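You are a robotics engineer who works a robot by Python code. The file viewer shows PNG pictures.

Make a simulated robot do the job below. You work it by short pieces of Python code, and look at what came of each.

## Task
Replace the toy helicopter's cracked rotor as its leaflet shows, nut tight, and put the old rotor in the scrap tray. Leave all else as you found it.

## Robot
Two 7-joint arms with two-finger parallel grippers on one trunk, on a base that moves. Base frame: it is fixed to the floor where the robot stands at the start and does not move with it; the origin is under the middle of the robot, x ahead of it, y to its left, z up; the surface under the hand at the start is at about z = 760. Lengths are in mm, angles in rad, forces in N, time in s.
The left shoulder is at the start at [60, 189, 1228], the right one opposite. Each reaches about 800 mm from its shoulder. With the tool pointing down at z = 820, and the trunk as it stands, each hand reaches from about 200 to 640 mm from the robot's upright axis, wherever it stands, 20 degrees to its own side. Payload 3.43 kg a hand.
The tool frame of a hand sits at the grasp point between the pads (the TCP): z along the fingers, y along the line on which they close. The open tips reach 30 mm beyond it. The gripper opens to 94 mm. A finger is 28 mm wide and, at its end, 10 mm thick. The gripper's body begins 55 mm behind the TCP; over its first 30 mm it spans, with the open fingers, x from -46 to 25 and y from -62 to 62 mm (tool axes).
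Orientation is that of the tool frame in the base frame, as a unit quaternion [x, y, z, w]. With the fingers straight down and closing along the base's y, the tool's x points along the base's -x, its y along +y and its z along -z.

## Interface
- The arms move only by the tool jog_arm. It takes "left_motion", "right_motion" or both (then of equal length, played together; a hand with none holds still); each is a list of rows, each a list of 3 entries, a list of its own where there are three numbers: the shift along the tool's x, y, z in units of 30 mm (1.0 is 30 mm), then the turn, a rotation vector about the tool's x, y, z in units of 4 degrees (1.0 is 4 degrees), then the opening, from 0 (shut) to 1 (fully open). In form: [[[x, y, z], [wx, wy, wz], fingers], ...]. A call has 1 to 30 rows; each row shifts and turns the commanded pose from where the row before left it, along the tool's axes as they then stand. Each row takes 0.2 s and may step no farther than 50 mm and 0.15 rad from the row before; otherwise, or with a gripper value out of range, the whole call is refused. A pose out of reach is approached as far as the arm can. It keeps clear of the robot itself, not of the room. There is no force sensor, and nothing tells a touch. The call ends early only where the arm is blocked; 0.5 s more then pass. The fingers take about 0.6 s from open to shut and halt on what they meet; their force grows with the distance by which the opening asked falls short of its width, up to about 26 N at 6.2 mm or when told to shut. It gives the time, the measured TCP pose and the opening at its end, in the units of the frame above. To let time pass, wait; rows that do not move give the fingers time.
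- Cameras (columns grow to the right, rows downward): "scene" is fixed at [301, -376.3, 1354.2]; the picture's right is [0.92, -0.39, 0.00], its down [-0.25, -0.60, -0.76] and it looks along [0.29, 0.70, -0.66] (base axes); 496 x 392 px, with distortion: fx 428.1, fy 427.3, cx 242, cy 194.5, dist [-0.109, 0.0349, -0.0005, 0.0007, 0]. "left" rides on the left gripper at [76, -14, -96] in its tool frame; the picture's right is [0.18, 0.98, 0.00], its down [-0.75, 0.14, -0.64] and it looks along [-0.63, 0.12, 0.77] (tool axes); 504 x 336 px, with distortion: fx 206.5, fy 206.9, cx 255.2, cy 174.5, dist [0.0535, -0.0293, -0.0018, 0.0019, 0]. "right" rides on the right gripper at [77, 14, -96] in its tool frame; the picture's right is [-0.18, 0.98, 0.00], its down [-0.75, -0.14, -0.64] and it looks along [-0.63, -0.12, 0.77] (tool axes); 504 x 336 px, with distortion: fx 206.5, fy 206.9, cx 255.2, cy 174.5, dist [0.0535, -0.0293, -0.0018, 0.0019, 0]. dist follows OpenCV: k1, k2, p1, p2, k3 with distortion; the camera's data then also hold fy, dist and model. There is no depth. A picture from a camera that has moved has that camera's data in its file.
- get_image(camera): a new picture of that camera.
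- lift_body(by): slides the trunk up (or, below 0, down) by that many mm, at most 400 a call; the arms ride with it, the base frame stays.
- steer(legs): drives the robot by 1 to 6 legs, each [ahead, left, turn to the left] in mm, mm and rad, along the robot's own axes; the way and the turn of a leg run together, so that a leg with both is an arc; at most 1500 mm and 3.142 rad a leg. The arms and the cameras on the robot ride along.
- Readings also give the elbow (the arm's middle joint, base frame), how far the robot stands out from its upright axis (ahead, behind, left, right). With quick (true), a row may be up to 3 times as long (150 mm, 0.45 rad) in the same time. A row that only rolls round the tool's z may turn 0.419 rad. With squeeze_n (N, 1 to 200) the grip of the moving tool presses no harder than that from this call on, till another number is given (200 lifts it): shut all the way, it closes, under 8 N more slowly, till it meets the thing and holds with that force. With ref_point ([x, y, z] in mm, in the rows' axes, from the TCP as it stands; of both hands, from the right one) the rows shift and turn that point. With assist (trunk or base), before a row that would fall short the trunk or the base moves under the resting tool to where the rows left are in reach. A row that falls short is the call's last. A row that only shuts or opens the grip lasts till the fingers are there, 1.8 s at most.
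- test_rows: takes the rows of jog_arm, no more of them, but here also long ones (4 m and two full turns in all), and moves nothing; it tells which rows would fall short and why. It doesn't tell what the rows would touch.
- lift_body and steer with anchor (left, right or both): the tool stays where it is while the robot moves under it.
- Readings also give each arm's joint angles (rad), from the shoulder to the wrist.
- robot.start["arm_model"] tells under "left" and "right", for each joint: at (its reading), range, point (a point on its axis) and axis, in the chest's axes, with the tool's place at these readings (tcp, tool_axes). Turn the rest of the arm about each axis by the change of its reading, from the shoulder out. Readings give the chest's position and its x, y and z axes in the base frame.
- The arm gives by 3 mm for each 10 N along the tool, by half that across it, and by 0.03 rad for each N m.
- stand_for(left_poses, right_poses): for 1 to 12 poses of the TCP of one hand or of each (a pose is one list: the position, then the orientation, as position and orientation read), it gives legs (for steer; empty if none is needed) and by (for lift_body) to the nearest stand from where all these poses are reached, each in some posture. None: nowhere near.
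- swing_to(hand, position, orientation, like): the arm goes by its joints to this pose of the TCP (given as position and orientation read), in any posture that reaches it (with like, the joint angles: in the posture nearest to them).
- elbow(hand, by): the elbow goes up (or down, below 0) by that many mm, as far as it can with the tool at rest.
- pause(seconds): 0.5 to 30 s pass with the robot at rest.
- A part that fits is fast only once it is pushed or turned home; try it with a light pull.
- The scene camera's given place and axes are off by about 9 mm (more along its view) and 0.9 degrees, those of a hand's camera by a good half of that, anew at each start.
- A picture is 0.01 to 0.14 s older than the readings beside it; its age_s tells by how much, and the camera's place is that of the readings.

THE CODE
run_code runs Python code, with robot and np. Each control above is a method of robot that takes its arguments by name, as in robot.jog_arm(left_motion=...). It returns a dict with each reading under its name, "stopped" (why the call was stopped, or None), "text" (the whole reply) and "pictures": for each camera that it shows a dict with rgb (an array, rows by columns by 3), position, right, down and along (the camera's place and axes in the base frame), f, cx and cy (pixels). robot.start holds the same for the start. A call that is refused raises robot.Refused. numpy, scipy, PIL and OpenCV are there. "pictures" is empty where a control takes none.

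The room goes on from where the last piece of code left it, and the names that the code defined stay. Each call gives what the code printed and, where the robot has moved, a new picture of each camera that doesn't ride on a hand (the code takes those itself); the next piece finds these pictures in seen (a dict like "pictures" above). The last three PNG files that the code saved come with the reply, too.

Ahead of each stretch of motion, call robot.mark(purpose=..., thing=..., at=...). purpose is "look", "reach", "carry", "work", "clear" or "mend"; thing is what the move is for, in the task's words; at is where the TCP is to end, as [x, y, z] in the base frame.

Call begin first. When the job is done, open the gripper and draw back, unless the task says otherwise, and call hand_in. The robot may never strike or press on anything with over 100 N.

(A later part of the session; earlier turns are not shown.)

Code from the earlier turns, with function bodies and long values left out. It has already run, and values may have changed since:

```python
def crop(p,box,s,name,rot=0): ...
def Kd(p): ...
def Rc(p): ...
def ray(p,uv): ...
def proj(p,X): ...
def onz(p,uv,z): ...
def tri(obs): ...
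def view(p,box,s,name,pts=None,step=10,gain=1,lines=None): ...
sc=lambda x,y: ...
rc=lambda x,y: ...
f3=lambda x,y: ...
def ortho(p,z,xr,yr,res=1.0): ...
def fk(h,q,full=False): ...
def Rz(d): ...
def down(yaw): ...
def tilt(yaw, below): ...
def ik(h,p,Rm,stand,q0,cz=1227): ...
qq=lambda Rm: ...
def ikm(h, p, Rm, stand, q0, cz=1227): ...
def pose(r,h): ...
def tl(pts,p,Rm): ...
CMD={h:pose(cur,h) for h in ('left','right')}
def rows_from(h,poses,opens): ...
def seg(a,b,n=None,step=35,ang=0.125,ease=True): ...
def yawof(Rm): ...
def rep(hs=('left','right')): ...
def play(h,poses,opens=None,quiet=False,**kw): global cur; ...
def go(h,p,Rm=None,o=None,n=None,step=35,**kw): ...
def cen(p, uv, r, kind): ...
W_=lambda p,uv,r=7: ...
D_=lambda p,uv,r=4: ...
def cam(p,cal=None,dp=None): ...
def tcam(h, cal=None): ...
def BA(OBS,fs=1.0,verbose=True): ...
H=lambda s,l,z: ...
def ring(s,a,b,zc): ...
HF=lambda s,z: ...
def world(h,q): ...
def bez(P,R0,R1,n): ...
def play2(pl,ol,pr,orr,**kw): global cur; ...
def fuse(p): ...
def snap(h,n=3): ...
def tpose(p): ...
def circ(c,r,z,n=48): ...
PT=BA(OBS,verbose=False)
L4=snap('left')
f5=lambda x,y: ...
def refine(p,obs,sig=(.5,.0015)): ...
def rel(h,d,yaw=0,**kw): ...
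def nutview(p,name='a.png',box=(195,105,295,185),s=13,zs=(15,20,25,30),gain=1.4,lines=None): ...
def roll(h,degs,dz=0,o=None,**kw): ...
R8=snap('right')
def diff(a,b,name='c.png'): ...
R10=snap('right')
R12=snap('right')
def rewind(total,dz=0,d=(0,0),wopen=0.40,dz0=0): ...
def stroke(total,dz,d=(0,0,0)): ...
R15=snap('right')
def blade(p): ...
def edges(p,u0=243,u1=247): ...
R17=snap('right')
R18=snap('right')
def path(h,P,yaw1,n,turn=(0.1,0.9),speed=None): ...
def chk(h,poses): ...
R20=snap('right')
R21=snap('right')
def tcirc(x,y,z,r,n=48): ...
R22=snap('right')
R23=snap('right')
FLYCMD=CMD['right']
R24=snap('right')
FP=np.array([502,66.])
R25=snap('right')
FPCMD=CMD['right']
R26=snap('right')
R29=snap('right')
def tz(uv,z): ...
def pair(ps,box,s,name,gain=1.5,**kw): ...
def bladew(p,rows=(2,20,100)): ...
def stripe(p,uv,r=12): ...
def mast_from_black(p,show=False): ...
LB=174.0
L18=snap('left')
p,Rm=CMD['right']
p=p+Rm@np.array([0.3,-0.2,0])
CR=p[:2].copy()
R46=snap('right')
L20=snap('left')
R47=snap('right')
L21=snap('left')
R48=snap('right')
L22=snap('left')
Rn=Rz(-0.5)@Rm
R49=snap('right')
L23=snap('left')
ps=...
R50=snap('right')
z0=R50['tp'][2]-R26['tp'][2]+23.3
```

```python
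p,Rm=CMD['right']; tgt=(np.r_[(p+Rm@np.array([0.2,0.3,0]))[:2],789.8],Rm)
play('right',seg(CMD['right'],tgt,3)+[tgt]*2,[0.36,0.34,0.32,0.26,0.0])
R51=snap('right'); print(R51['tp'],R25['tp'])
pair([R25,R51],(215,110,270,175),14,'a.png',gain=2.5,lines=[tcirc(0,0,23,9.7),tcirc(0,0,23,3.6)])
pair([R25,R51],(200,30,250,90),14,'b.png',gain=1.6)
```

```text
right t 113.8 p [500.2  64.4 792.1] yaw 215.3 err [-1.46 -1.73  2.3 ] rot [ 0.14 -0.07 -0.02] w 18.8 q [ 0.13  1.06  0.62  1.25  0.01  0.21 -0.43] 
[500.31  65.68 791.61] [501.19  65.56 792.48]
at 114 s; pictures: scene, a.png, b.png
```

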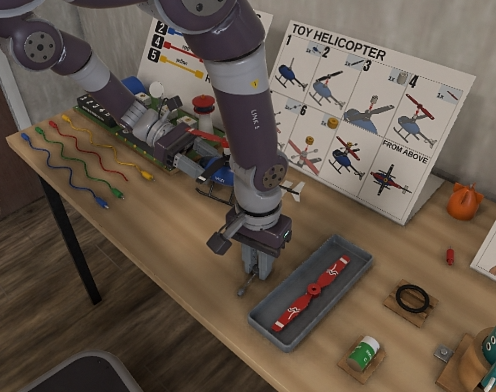

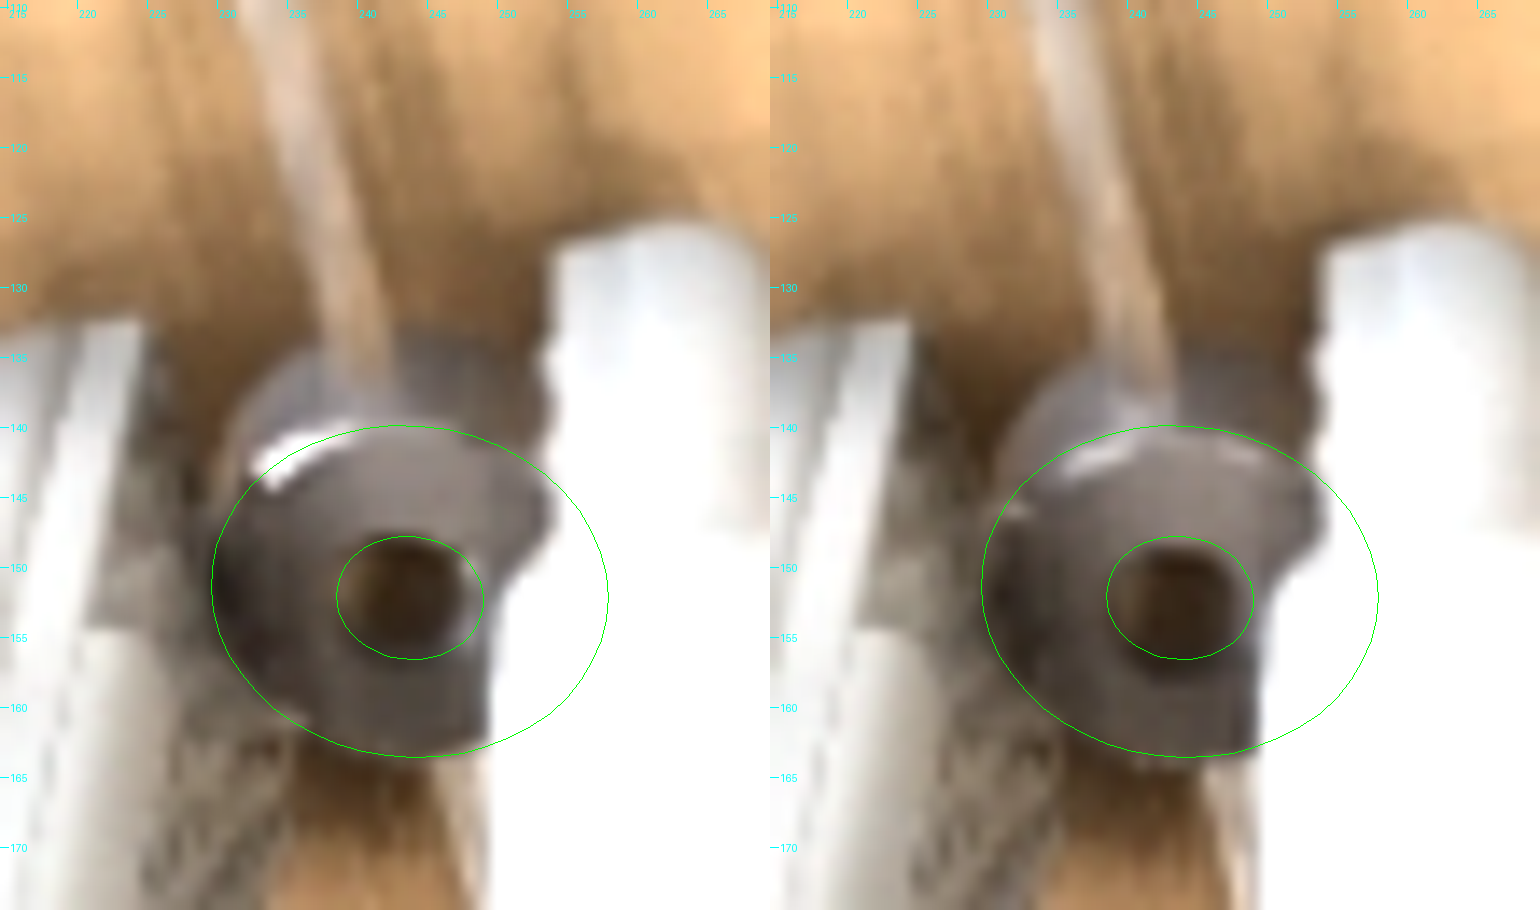

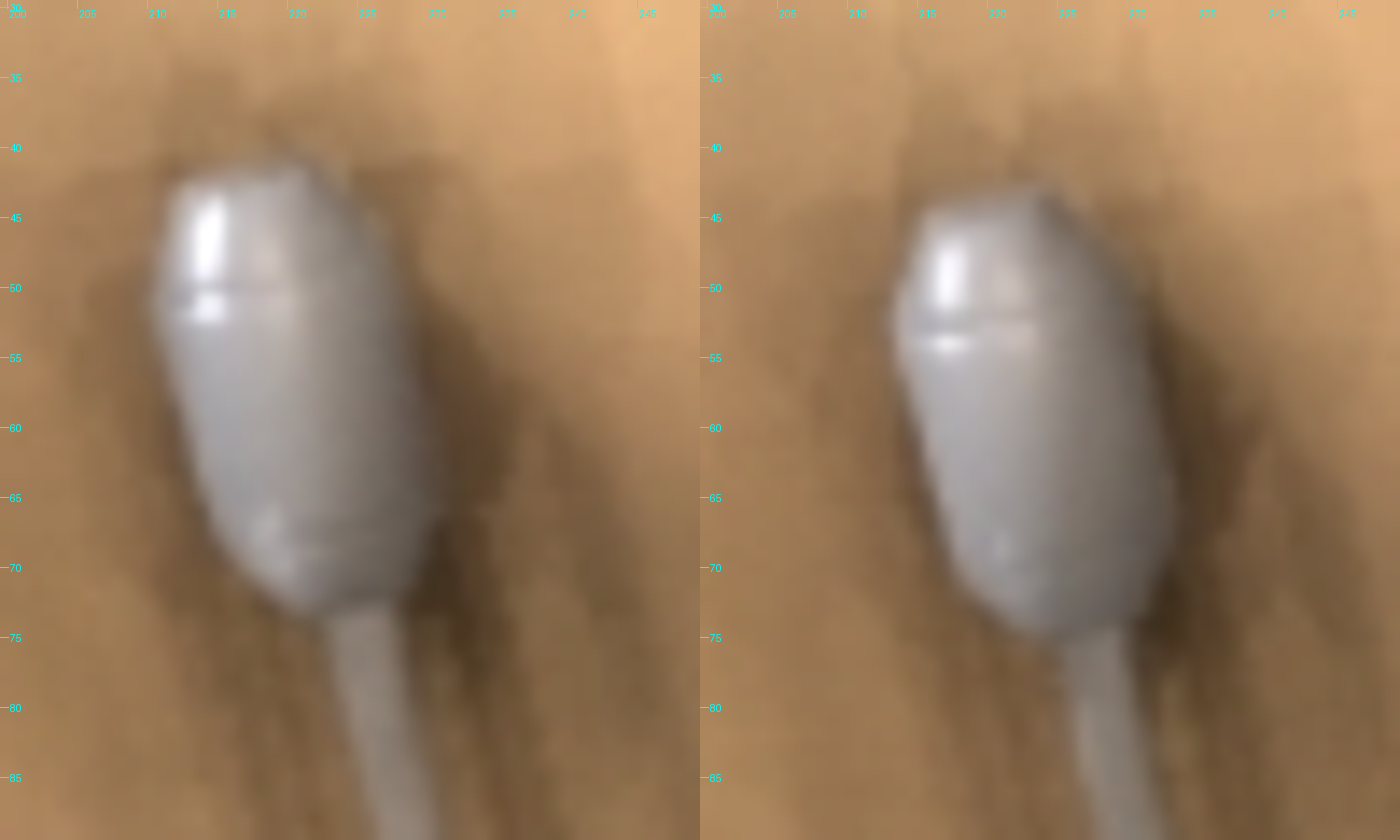

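```python
def mast_from_red(p):
    c=cam(p); g=proj(c,[PT['redN'],PT['redT']])
    res=[stripe(p,cen(p,uv,8,'w'),14) for uv in g]; uv=[r[0] for r in res]
    z=p['tp'][2]-885.3; a,b=tz(uv[0],z),tz(uv[1],z); Ld=np.linalg.norm(a-b)
    z2=(z+95)*LB/Ld-95; a2,b2=tz(uv[0],z2),tz(uv[1],z2)
    print(p['id'],np.round(uv,1).tolist(),[round(r[1]) for r in res],'by z',((a+b)/2).round(2),'L %.2f'%Ld,'by size',((a2+b2)/2).round(2),'ang %.2f'%np.degrees(np.arctan2((a-b)[0],abs((a-b)[1]))))
    return (a2+b2)/2
for p in (R21,R22,R23,R24): mast_from_red(p)
robot.mark(purpose='carry',thing='flybar',at=[536.5,287,948])
Rf=down(216.4); c=FLYCMD[0][:2]+Rf[:2,0]*1.0+np.array([0.3,0]); f0=CMD['right'][0][:2].copy()
ps=path('right',[np.r_[f0,960],np.r_[c,968],np.r_[c,946]],216.4-yawof(CMD['right'][1]),18,speed=([.25,.6],[.75,.55,.35,.2,.1])); chk('right',ps)
print([p.round(0).tolist() for p,_ in ps[-7:]])
play('right',ps+[ps[-1]])
R52=snap('right'); mast_from_red(R52)
pair([R21,R52],(215,90,280,170),12,'a.png',gain=1.3)
```

```text
39 [[352.7, 108.2], [144.2, 140.9]] [116, 93] by z [ 0.59 -2.59 60.93] L 172.84 by size [ 0.08 -2.76 61.98] ang -0.71
40 [[371.1, 121.4], [137.2, 156.4]] [144, 113] by z [ 0.14  1.47 37.68] L 172.81 by size [-0.39  1.32 38.59] ang -0.65
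41 [[367.6, 121.8], [134.3, 156.6]] [144, 110] by z [ 0.12 -0.86 37.99] L 173.24 by size [-0.22 -0.96 38.58] ang -0.67
43 [[365.0, 119.5], [136.3, 154.1]] [136, 108] by z [ 0.43 -0.98 40.92] L 172.29 by size [-0.33 -1.21 42.27] ang -0.60
max step [29.05  0.08] 18
[[525.0, 219.0, 966.0], [529.0, 248.0, 967.0], [532.0, 270.0, 967.0], [535.0, 285.0, 964.0], [535.0, 286.0, 955.0], [535.0, 286.0, 949.0], [535.0, 286.0, 946.0]]
right t 117.7 p [535.1 285.1 947.6] yaw 216.4 err [ 0.2  -1.39  1.6 ] rot [ 0.04  0.25 -0.04] w 18.8 q [-0.3   0.98  0.34  1.07  0.    0.76 -0.02] 
86 [[354.3, 111.5], [147.0, 141.1]] [112, 92] by z [-1.67 -0.88 61.94] L 173.24 by size [-2.02 -0.98 62.62] ang -1.49
at 118 s; pictures: scene, a.png
```

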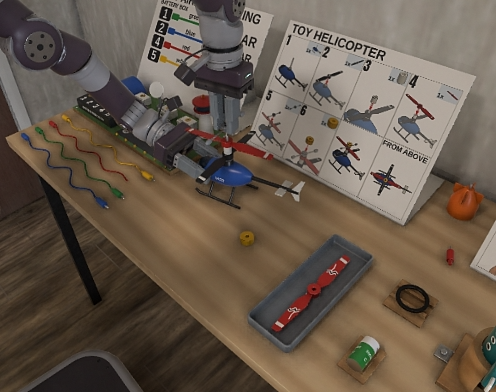

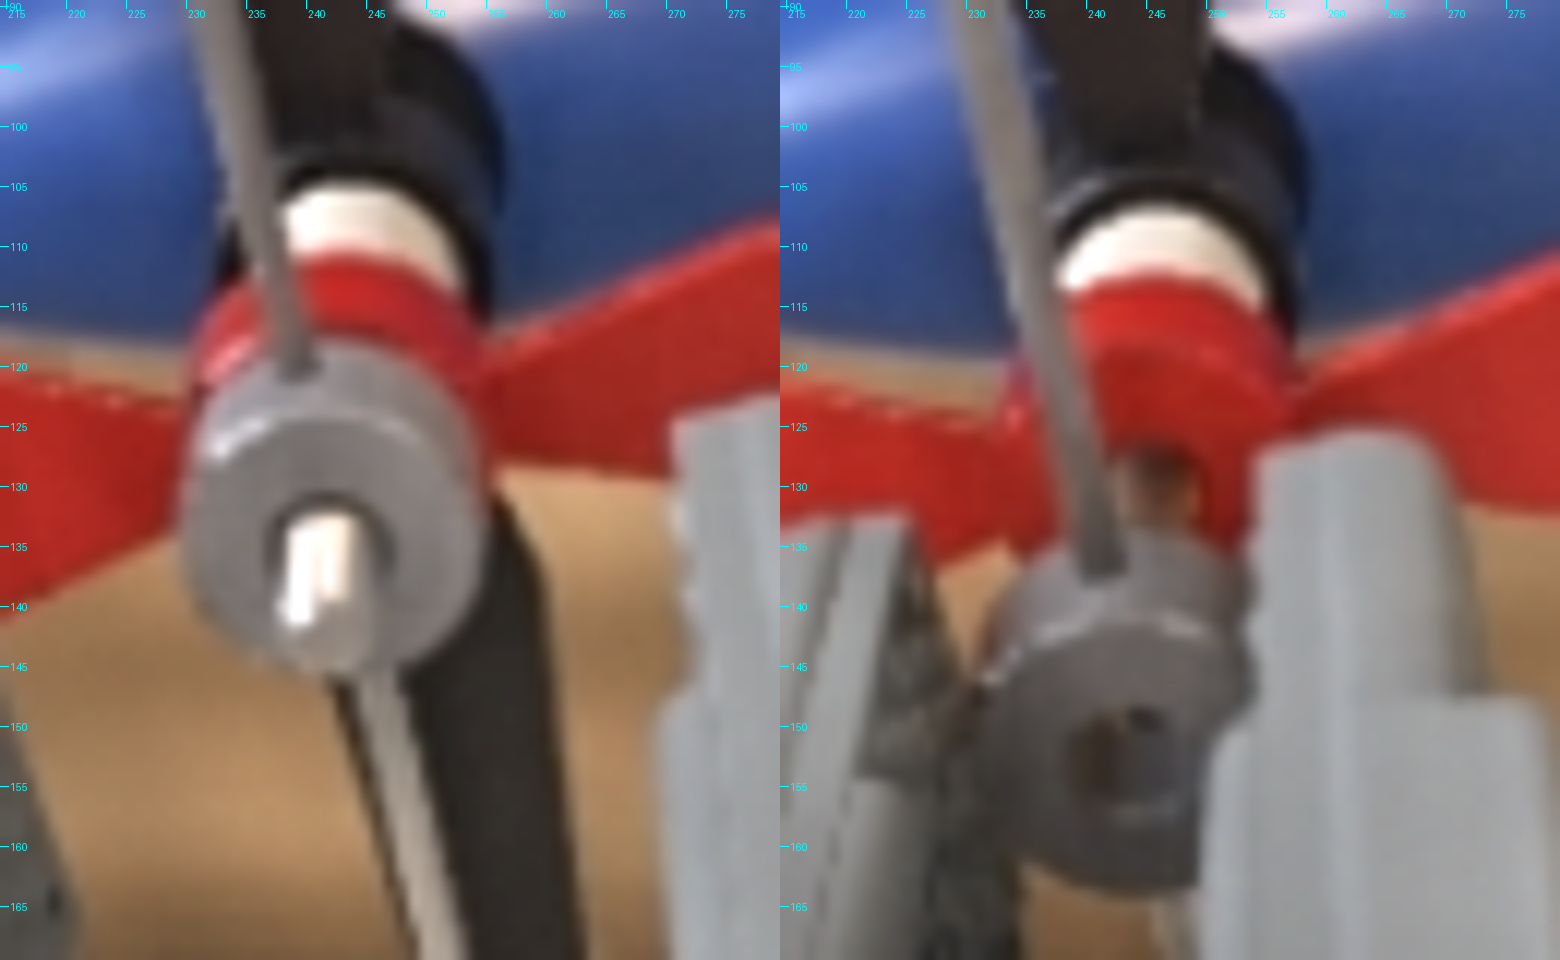

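```python
robot.mark(purpose='work',thing='flybar',at=[535.6,285.8,923.3])
rel('right',[-0.4,0,1.6],n=2)
R53=snap('right'); m=mast_from_red(R53); e=m[:2]-np.array([-1.45,-1.05]); print(e)
if np.linalg.norm(e)<1.1:
    p,Rm=CMD['right']; p=p+Rm@np.r_[e*0.5,0]
    play('right',[(p+[0,0,-dz],Rm) for dz in (1.5,3.5,6)])
    R54=snap('right'); mast_from_red(R54); print(blade(snap('left'))-blade(L4))
    pair([R53,R54],(215,90,280,170),12,'a.png',gain=1.3)
```

```text
right t 118.6 p [534.1 285.4 946.5] yaw 216.4 err [-1.12 -1.33  2.1 ] rot [ 0.04  0.25 -0.04] w 18.8 q [-0.3   0.98  0.34  1.07  0.    0.76 -0.02] 
87 [[355.4, 111.6], [146.7, 141.4]] [115, 94] by z [-1.42 -0.52 60.88] L 173.33 by size [-1.73 -0.61 61.49] ang -1.48
[-0.28  0.44]
right t 119.5 p [534.3 286.5 940.8] yaw 216.4 err [-0.9  -0.49  2.4 ] rot [ 0.04  0.25 -0.04] w 18.8 q [-0.3   0.99  0.34  1.06  0.    0.75 -0.02] 
88 [[357.9, 115.4], [143.1, 145.9]] [120, 98] by z [-1.55 -1.04 54.34] L 173.51 by size [-1.77 -1.1  54.76] ang -1.40
[ 1.96 -0.09]
at 119 s; pictures: scene, a.png
```

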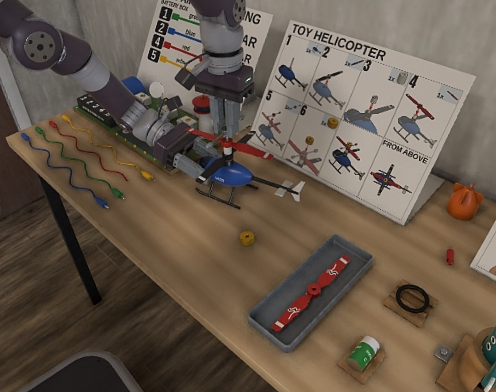

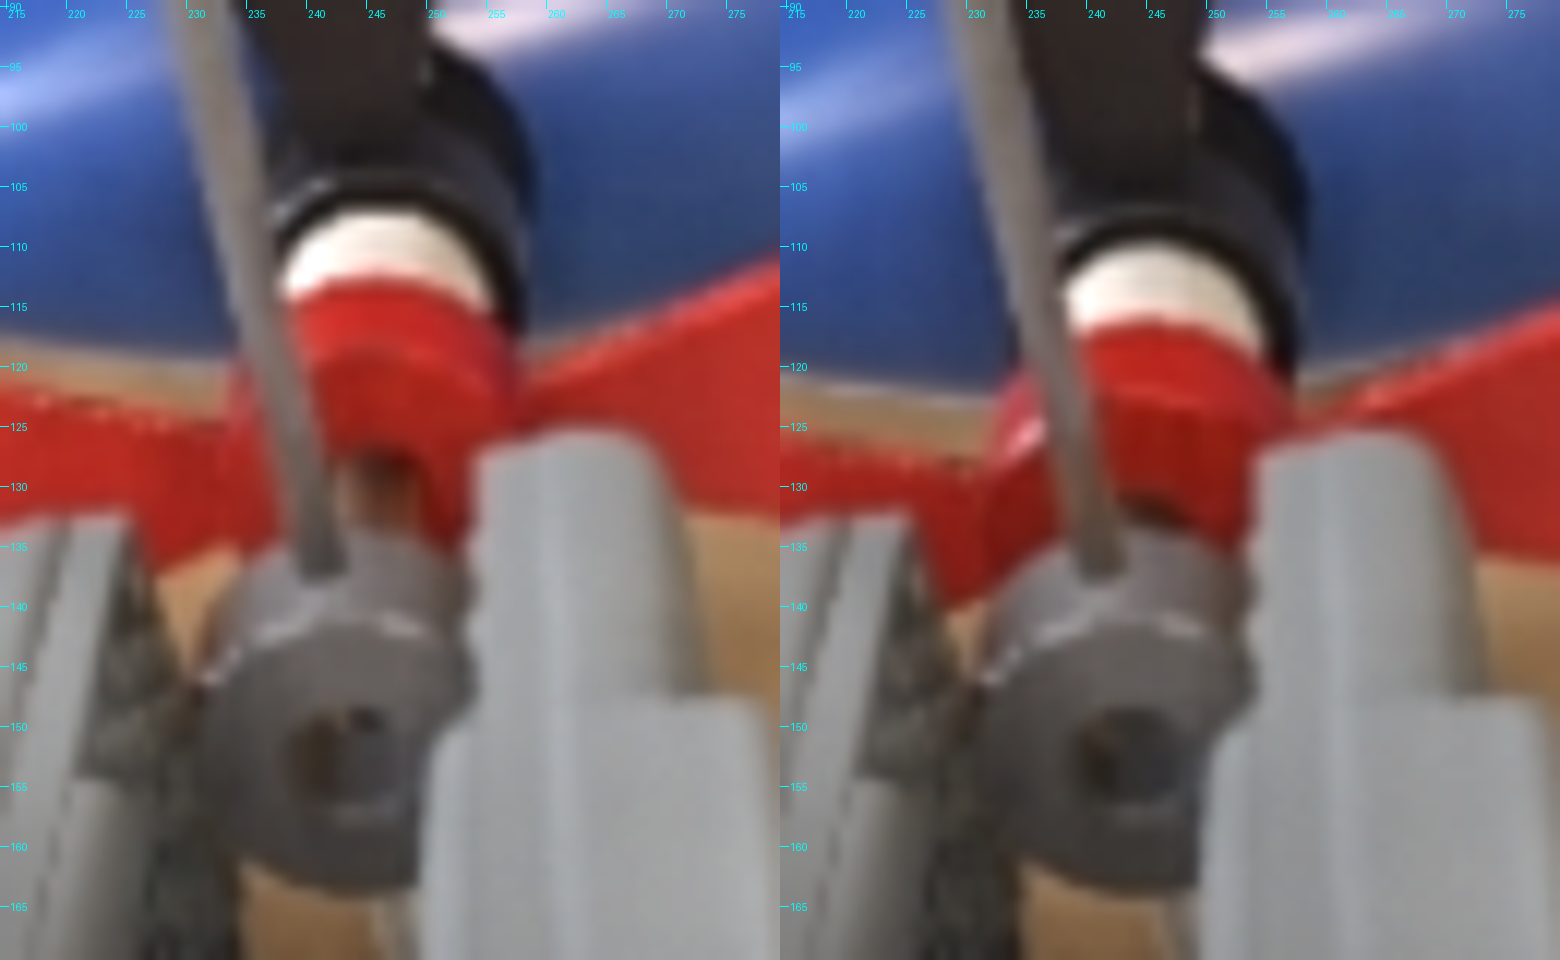

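```python
p,Rm=CMD['right']; CF=p[:2].copy()
play('right',[(np.r_[CF,z],Rm) for z in (934,929,925,922,920,918.8)])
R55=snap('right'); mast_from_red(R55); print(blade(snap('left'))-blade(L4))
pair([R23,R55],(215,100,280,180),12,'a.png',gain=1.3)
```

```text
right t 120.7 p [534.8 285.8 923.1] yaw 216.4 err [-0.4  -1.19  4.3 ] rot [ 0.07  0.14 -0.04] w 18.8 q [-0.3   1.04  0.34  1.03  0.    0.73 -0.02] 
90 [[366.5, 124.3], [134.4, 156.4]] [135, 113] by z [-0.39 -0.9  37.42] L 171.95 by size [-1.32 -1.17 39.  ] ang -1.29
[-0.15  2.92]
at 121 s; pictures: scene, a.png
```

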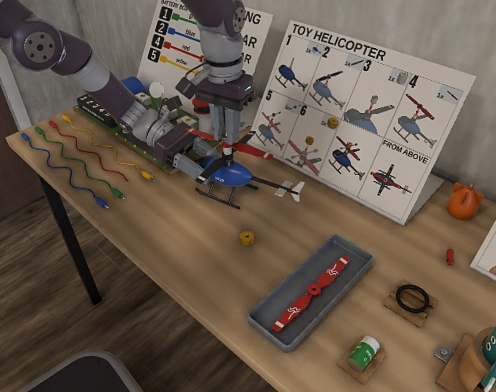

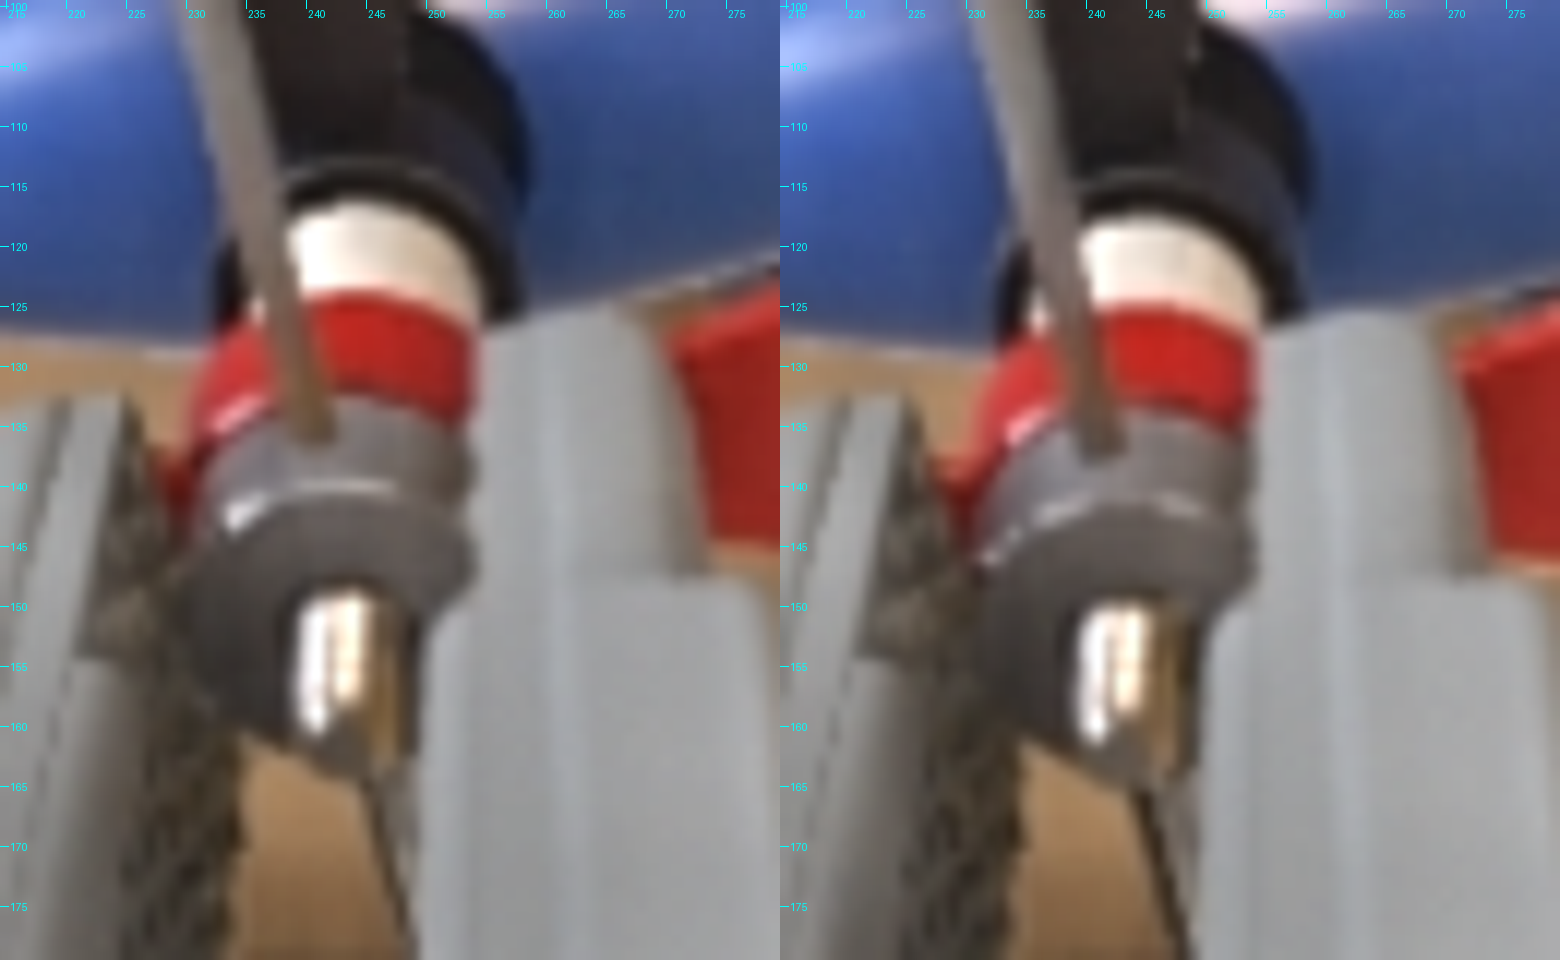

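```python
robot.mark(purpose='clear',thing='flybar',at=[535,286,923.5])
play('right',[(np.r_[CF,920.8],Rm)]*2,[0,0.38])
R56=snap('right'); mast_from_red(R56); print(blade(snap('left'))-blade(L4))
robot.mark(purpose='reach',thing='nut',at=[511,141.5,791.5])
NP2=np.array([512,143.3])
ps=path('right',[np.r_[CF,972],np.r_[NP2,955],np.r_[NP2,808]],285-yawof(CMD['right'][1]),15,turn=(0.2,0.9),speed=([.35,.7],[.7,.45,.25])); chk('right',ps)
print([p.round(0).tolist() for p,_ in ps[:5]])
play('right',ps+[ps[-1]],0.44)
R57=snap('right'); z0=R57['tp'][2]-770.8; print(R57['tp'],z0)
nutview(R57,box=(195,90,295,170),zs=(30,35,40,45,50,55),lines=[tcirc(0,0,z0,12.3),tcirc(0,0,z0,3.6)])
pair([R22,R56],(200,30,290,180),8,'b.png',gain=1.3)
```

```text
right t 121.4 p [534.4 285.2 922.4] yaw 216.4 err [-0.8  -1.79  1.6 ] rot [ 0.04  0.25 -0.04] w 35.7 q [-0.3   1.04  0.34  1.03  0.    0.73 -0.02] 
92 [[367.9, 126.0], [133.8, 156.5]] [139, 113] by z [-0.56 -0.38 36.41] L 172.38 by size [-1.29 -0.6  37.65] ang -1.78
[-1.28  0.43]
max step [26.1   6.53] 15
[[535.0, 287.0, 930.0], [535.0, 287.0, 948.0], [533.0, 274.0, 969.0], [529.0, 249.0, 967.0], [525.0, 223.0, 964.0]]
right t 125.1 p [510.8 141.7 810.4] yaw 285.1 err [-1.2 -1.6  2.4] rot [-0.25  0.05  0.11] w 41.3 q [-0.05  1.07  0.56  1.18 -0.01  0.33 -1.45] 
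[511.39 141.6  809.84] 39.04377891970762
at 125 s; pictures: scene, a.png, b.png
```

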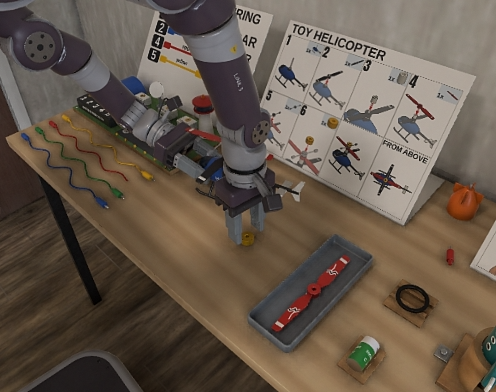

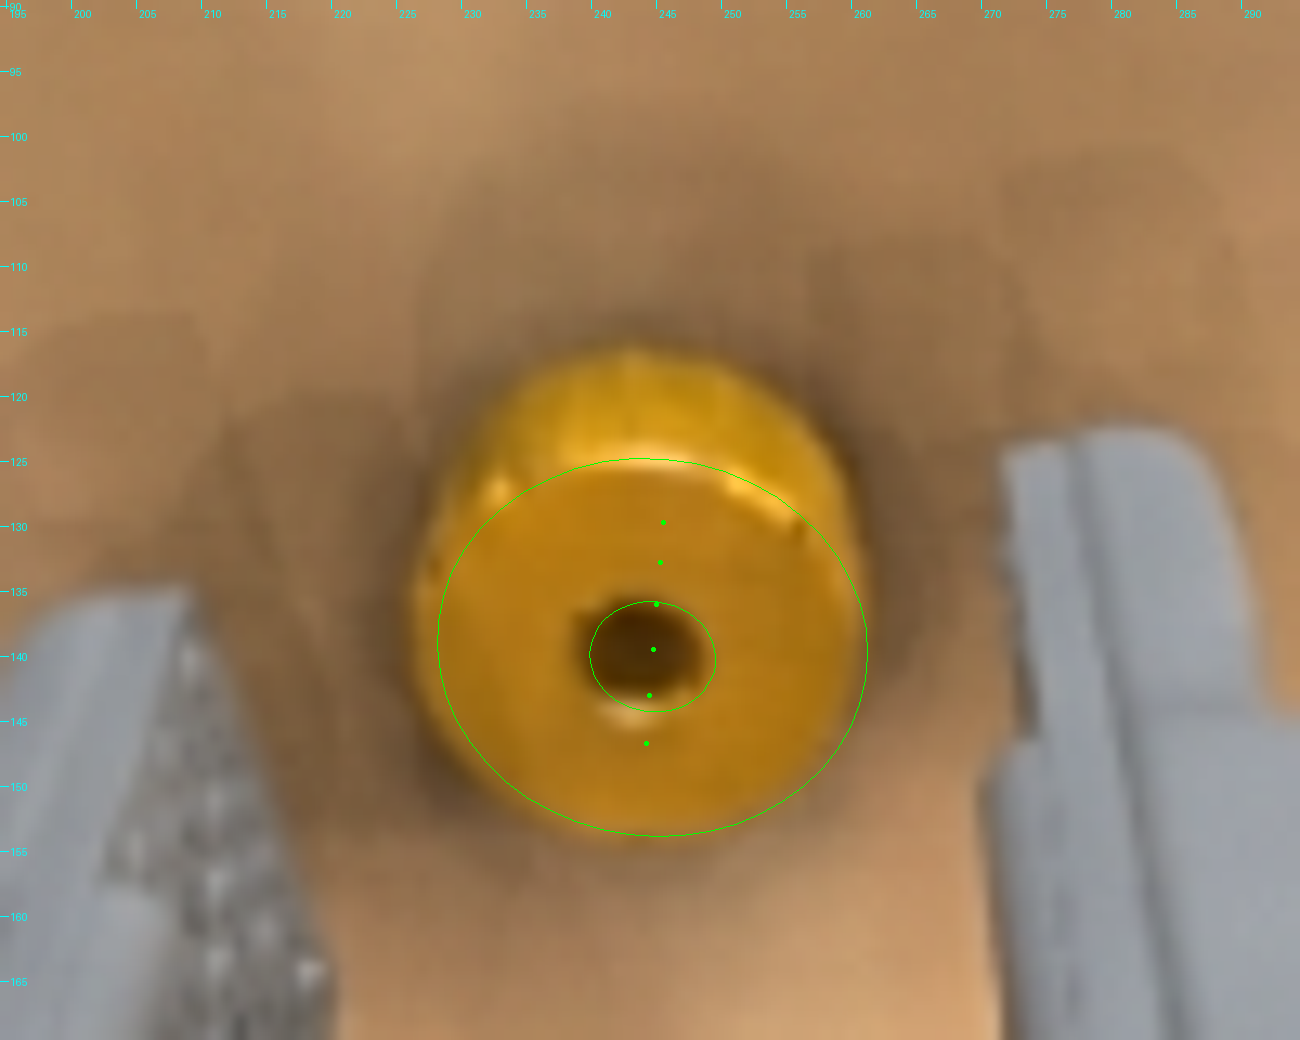

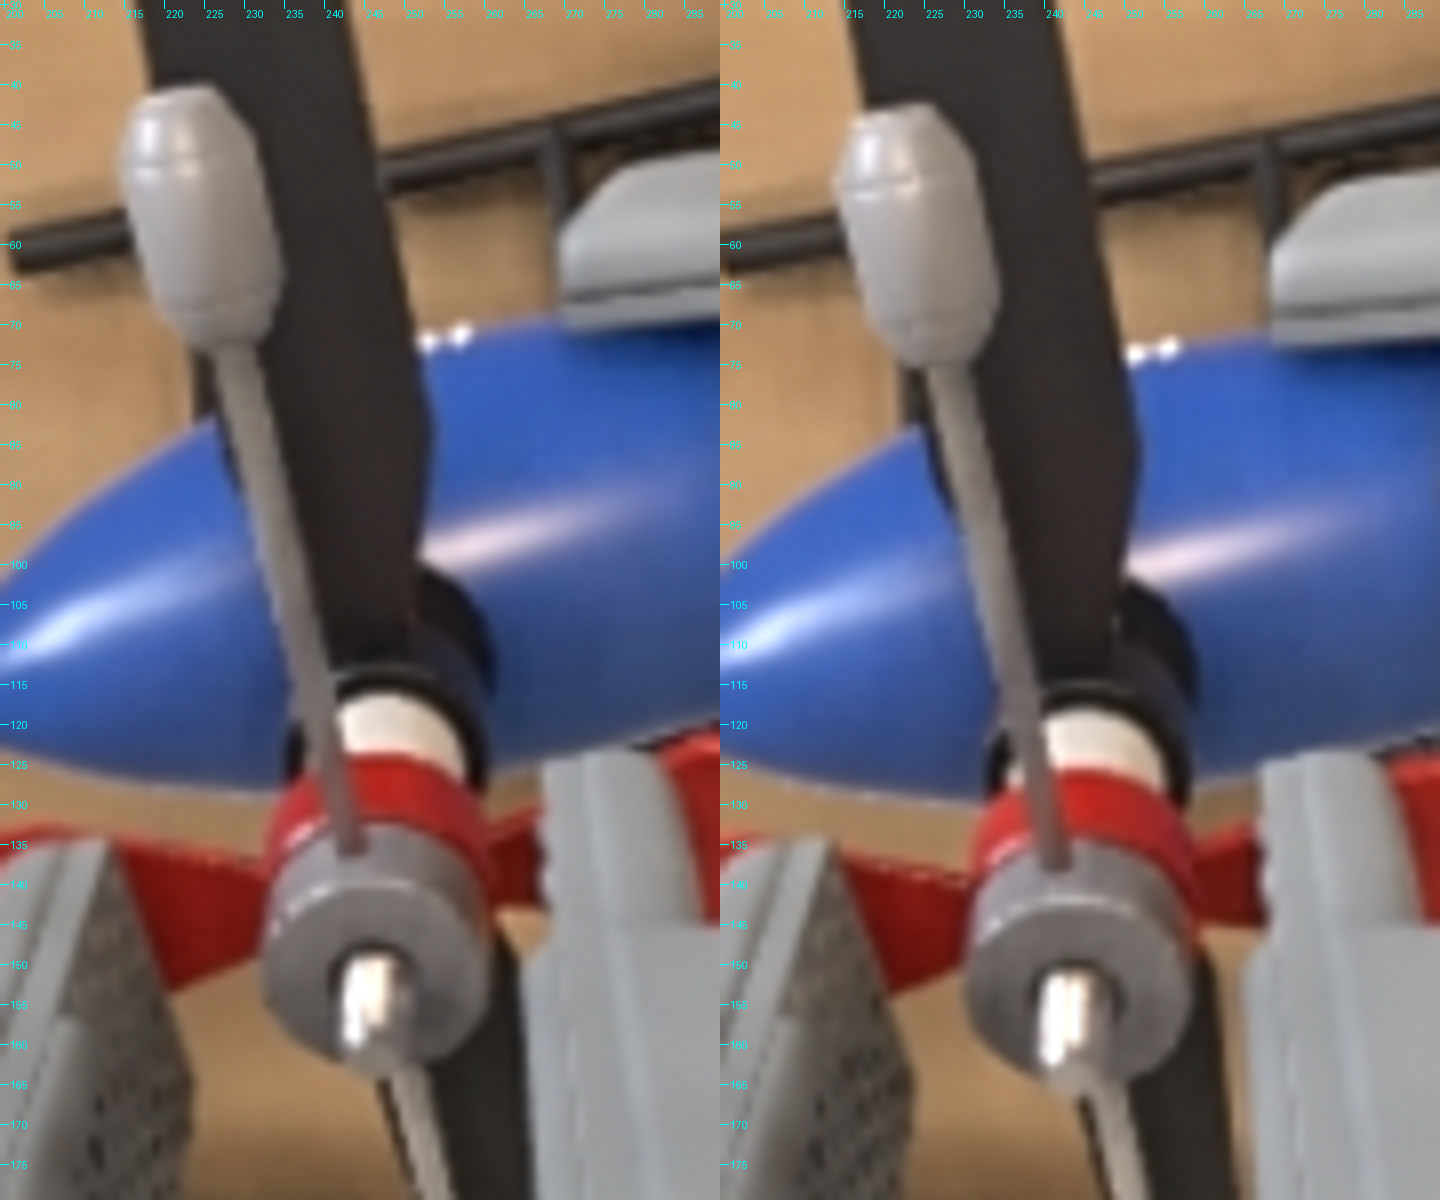

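```python
rel('right',[0,-0.6,18.3],n=3,o=0.38)
R58=snap('right'); z0=R58['tp'][2]-770.8; print(R58['tp'],z0)
pair([R20,R58],(215,115,275,180),13,'a.png',gain=1.4,lines=[tcirc(0,0,20.7,12.5),tcirc(0,0,20.7,3.6)])
print(cen(R58,(243,153.5),7,'d'),R20['tp'])
```

```text
right t 126.7 p [511.7 141.1 792.3] yaw 285.1 err [-0.88 -2.36  2.6 ] rot [-0.09  0.07  0.11] w 35.2 q [-0.05  1.14  0.56  1.13  0.    0.32 -1.47] 
[511.73 140.95 791.24] 20.437013594734708
(np.float64(243.81376701966718), np.float64(153.72178517397882)) [511.42 141.64 793.75]
at 127 s; pictures: scene, a.png
```

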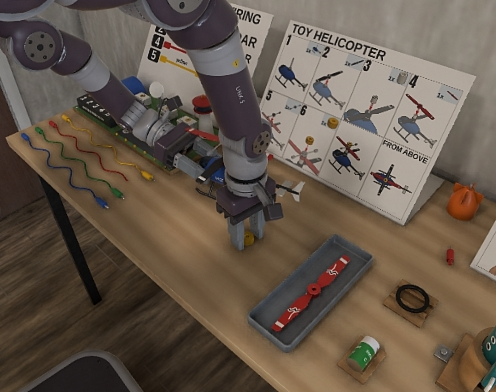

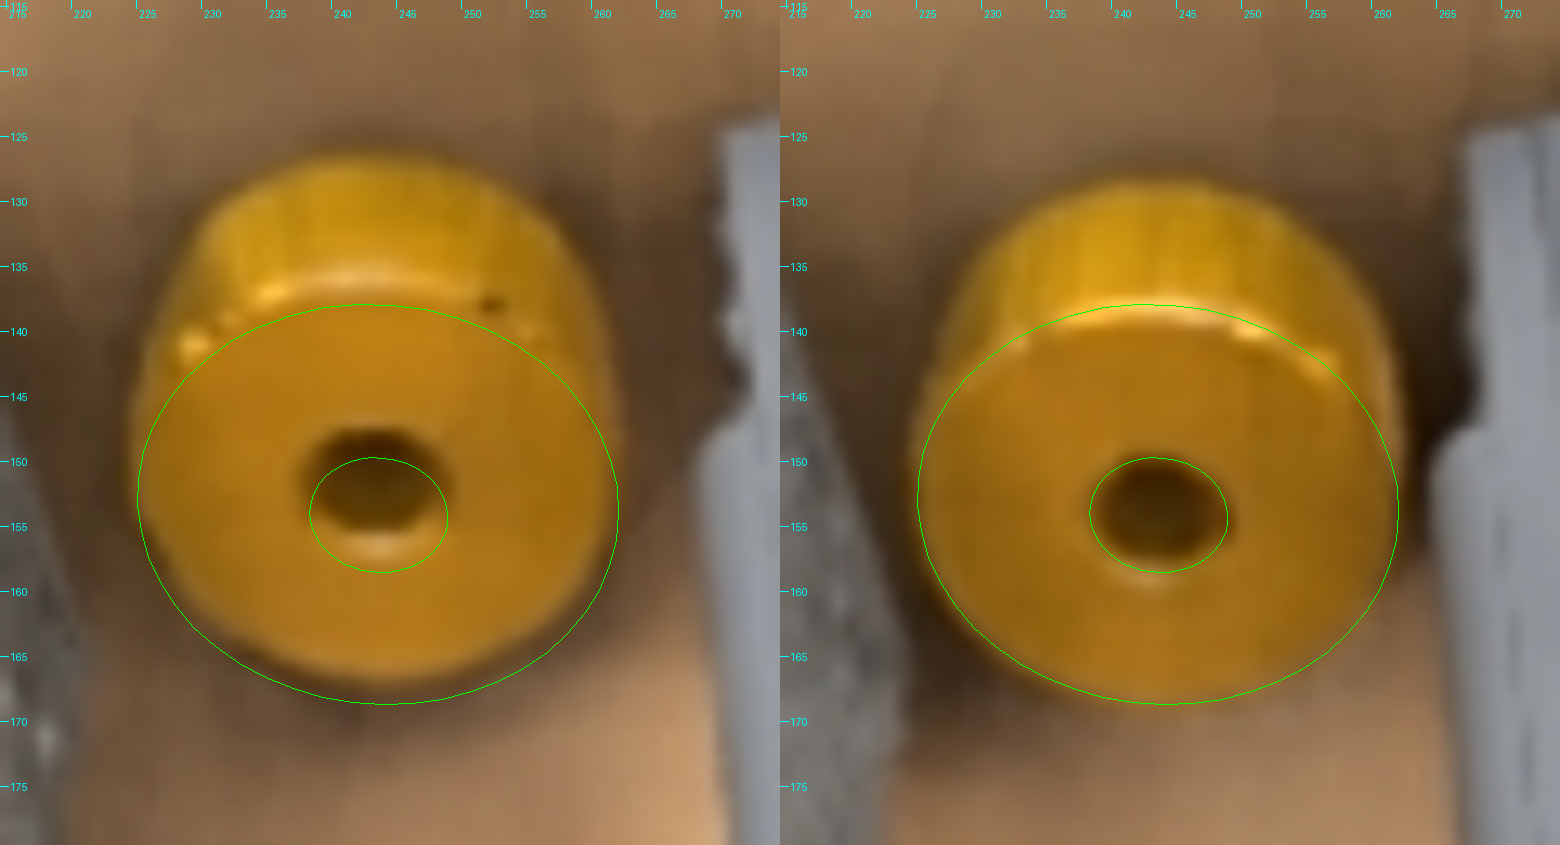

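```python
play('right',[CMD['right']],[0.0])
R59=snap('right')
for p in (R8,R10,R12,R15,R17,R18): mast_from_red(p)
robot.mark(purpose='carry',thing='nut',at=[535.6,285,947])
c=np.array([536.0,286.8]); f0=CMD['right'][0][:2].copy()
ps=path('right',[np.r_[f0,960],np.r_[c,968],np.r_[c,945.5]],377.4-yawof(CMD['right'][1]),17,turn=(0.12,0.85),speed=([.25,.6],[.75,.55,.35,.2,.1])); chk('right',ps)
print([p.round(0).tolist()+[round(yawof(r))] for p,r in ps])
play('right',ps+[ps[-1]])
R60=snap('right'); mast_from_red(R60)
pair([R18,R60],(215,95,280,175),12,'a.png',gain=1.3)
```

```text
right t 127.2 p [511.2 140.8 792.3] yaw 285.1 err [-1.38 -2.66  2.6 ] rot [-0.11  0.23  0.11] w 24.4 q [-0.05  1.14  0.56  1.13  0.    0.32 -1.47] 
16 [[162.9, 175.4], [362.2, 71.7]] [77, 194] by z [ 0.69 -0.3  47.87] L 173.10 by size [ 0.29 -0.42 48.61] ang -19.30
20 [[161.0, 172.2], [362.0, 77.7]] [76, 183] by z [-0.27 -0.29 49.83] L 173.39 by size [-0.54 -0.37 50.34] ang -16.89
23 [[160.5, 171.6], [361.8, 75.9]] [76, 185] by z [ 0.72 -0.49 49.72] L 173.26 by size [ 0.4  -0.59 50.34] ang -17.04
28 [[162.2, 170.2], [360.9, 75.4]] [74, 182] by z [ 0.25 -0.07 52.17] L 173.27 by size [-0.08 -0.16 52.8 ] ang -17.07
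32 [[162.3, 168.0], [358.0, 74.5]] [75, 172] by z [-0.12 -0.98 56.16] L 174.23 by size [-0.02 -0.95 55.97] ang -16.91
34 [[163.9, 166.4], [355.2, 73.4]] [74, 169] by z [-0.44 -1.28 59.3 ] L 173.73 by size [-0.56 -1.31 59.54] ang -17.18
max step [25.31  7.45] 17
[[513.0, 143.0, 796.0, 285], [513.0, 143.0, 811.0, 285], [513.0, 143.0, 837.0, 292], [513.0, 143.0, 862.0, 300], [513.0, 143.0, 887.0, 307], [513.0, 143.0, 912.0, 314], [513.0, 144.0, 938.0, 322], [515.0, 157.0, 958.0, 329], [519.0, 181.0, 962.0, 337], [523.0, 206.0, 963.0, 344], [527.0, 231.0, 965.0, 352], [531.0, 256.0, 966.0, 359], [534.0, 275.0, 967.0, 7], [536.0, 286.0, 962.0, 14], [536.0, 287.0, 953.0, 17], [536.0, 287.0, 948.0, 17], [536.0, 287.0, 946.0, 17]]
right t 130.9 p [535.3 284.1 948.7] yaw 17.4 err [-0.7 -2.7  3.2] rot [-0.15  0.21 -0.04] w 24.4 q [-0.3   0.98  0.35  1.06 -0.    0.77 -2.82] 
97 [[165.5, 164.0], [354.9, 71.1]] [71, 165] by z [ 0.31 -0.43 61.77] L 173.11 by size [-0.08 -0.54 62.57] ang -17.25
at 131 s; pictures: scene, a.png
```

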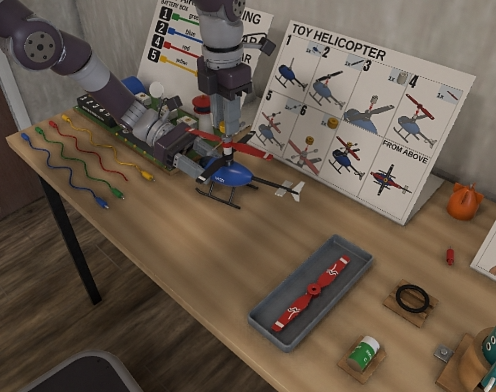

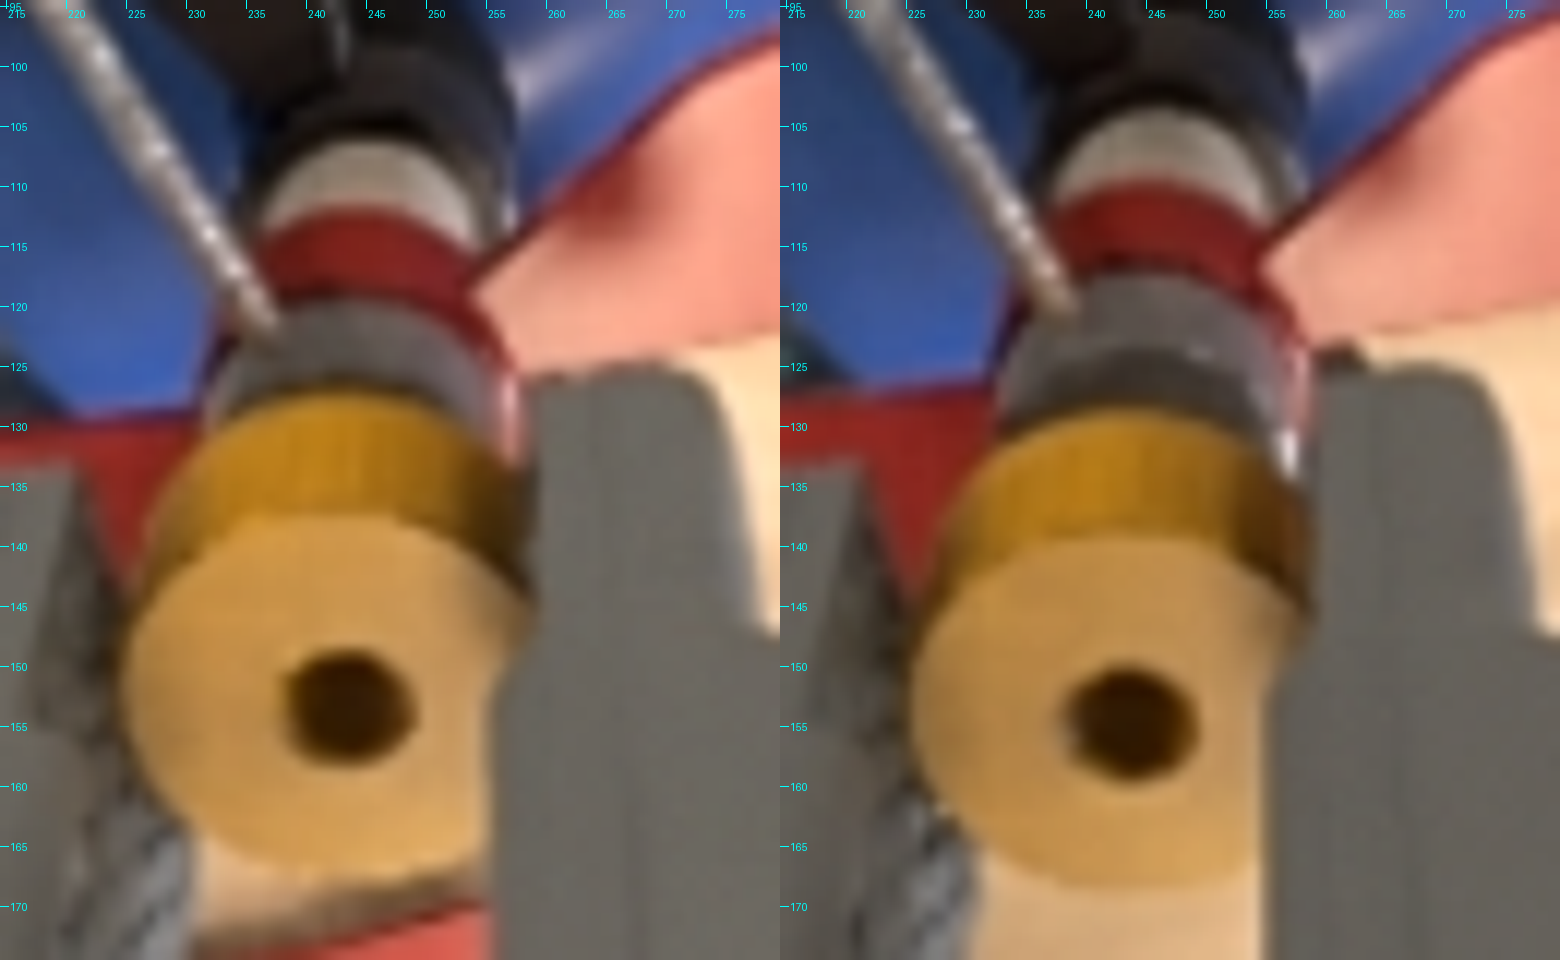

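```python
robot.mark(purpose='work',thing='nut',at=[535.6,285,938.5])
rel('right',[0,0,3.0],n=2)
R61=snap('right'); m=mast_from_red(R61); e=m[:2]-np.array([0,-0.4]); print(e)
if np.linalg.norm(e)<1.1:
    p,Rm=CMD['right']; p=p+Rm@np.r_[e*0.5,0]
    play('right',[(p+[0,0,-dz],Rm) for dz in (1.5,3.5,5.5,7)])
    R62=snap('right'); mast_from_red(R62); print(blade(snap('left'))-blade(L4))
    pair([R15,R62],(215,95,280,175),12,'a.png',gain=1.3)
```

```text
right t 131.6 p [536.2 286.9 943.1] yaw 17.4 err [0.2 0.1 0.6] rot [-0.15  0.21 -0.04] w 24.4 q [-0.3   0.99  0.34  1.05 -0.    0.76 -2.82] 
98 [[164.6, 167.0], [356.4, 73.6]] [73, 166] by z [-0.67 -0.65 58.79] L 173.70 by size [-0.8  -0.69 59.06] ang -17.29
[-0.8  -0.29]
right t 132.5 p [535.6 285.7 939. ] yaw 17.4 err [ 0.03 -1.12  3.5 ] rot [-0.02  0.11 -0.04] w 24.4 q [-0.3   0.99  0.35  1.05  0.    0.75 -2.82] 
99 [[162.7, 170.4], [359.6, 76.1]] [74, 176] by z [-0.38 -0.36 52.87] L 172.91 by size [-0.87 -0.5  53.8 ] ang -17.17
[-0.88 -0.36]
at 133 s; pictures: scene, a.png
```

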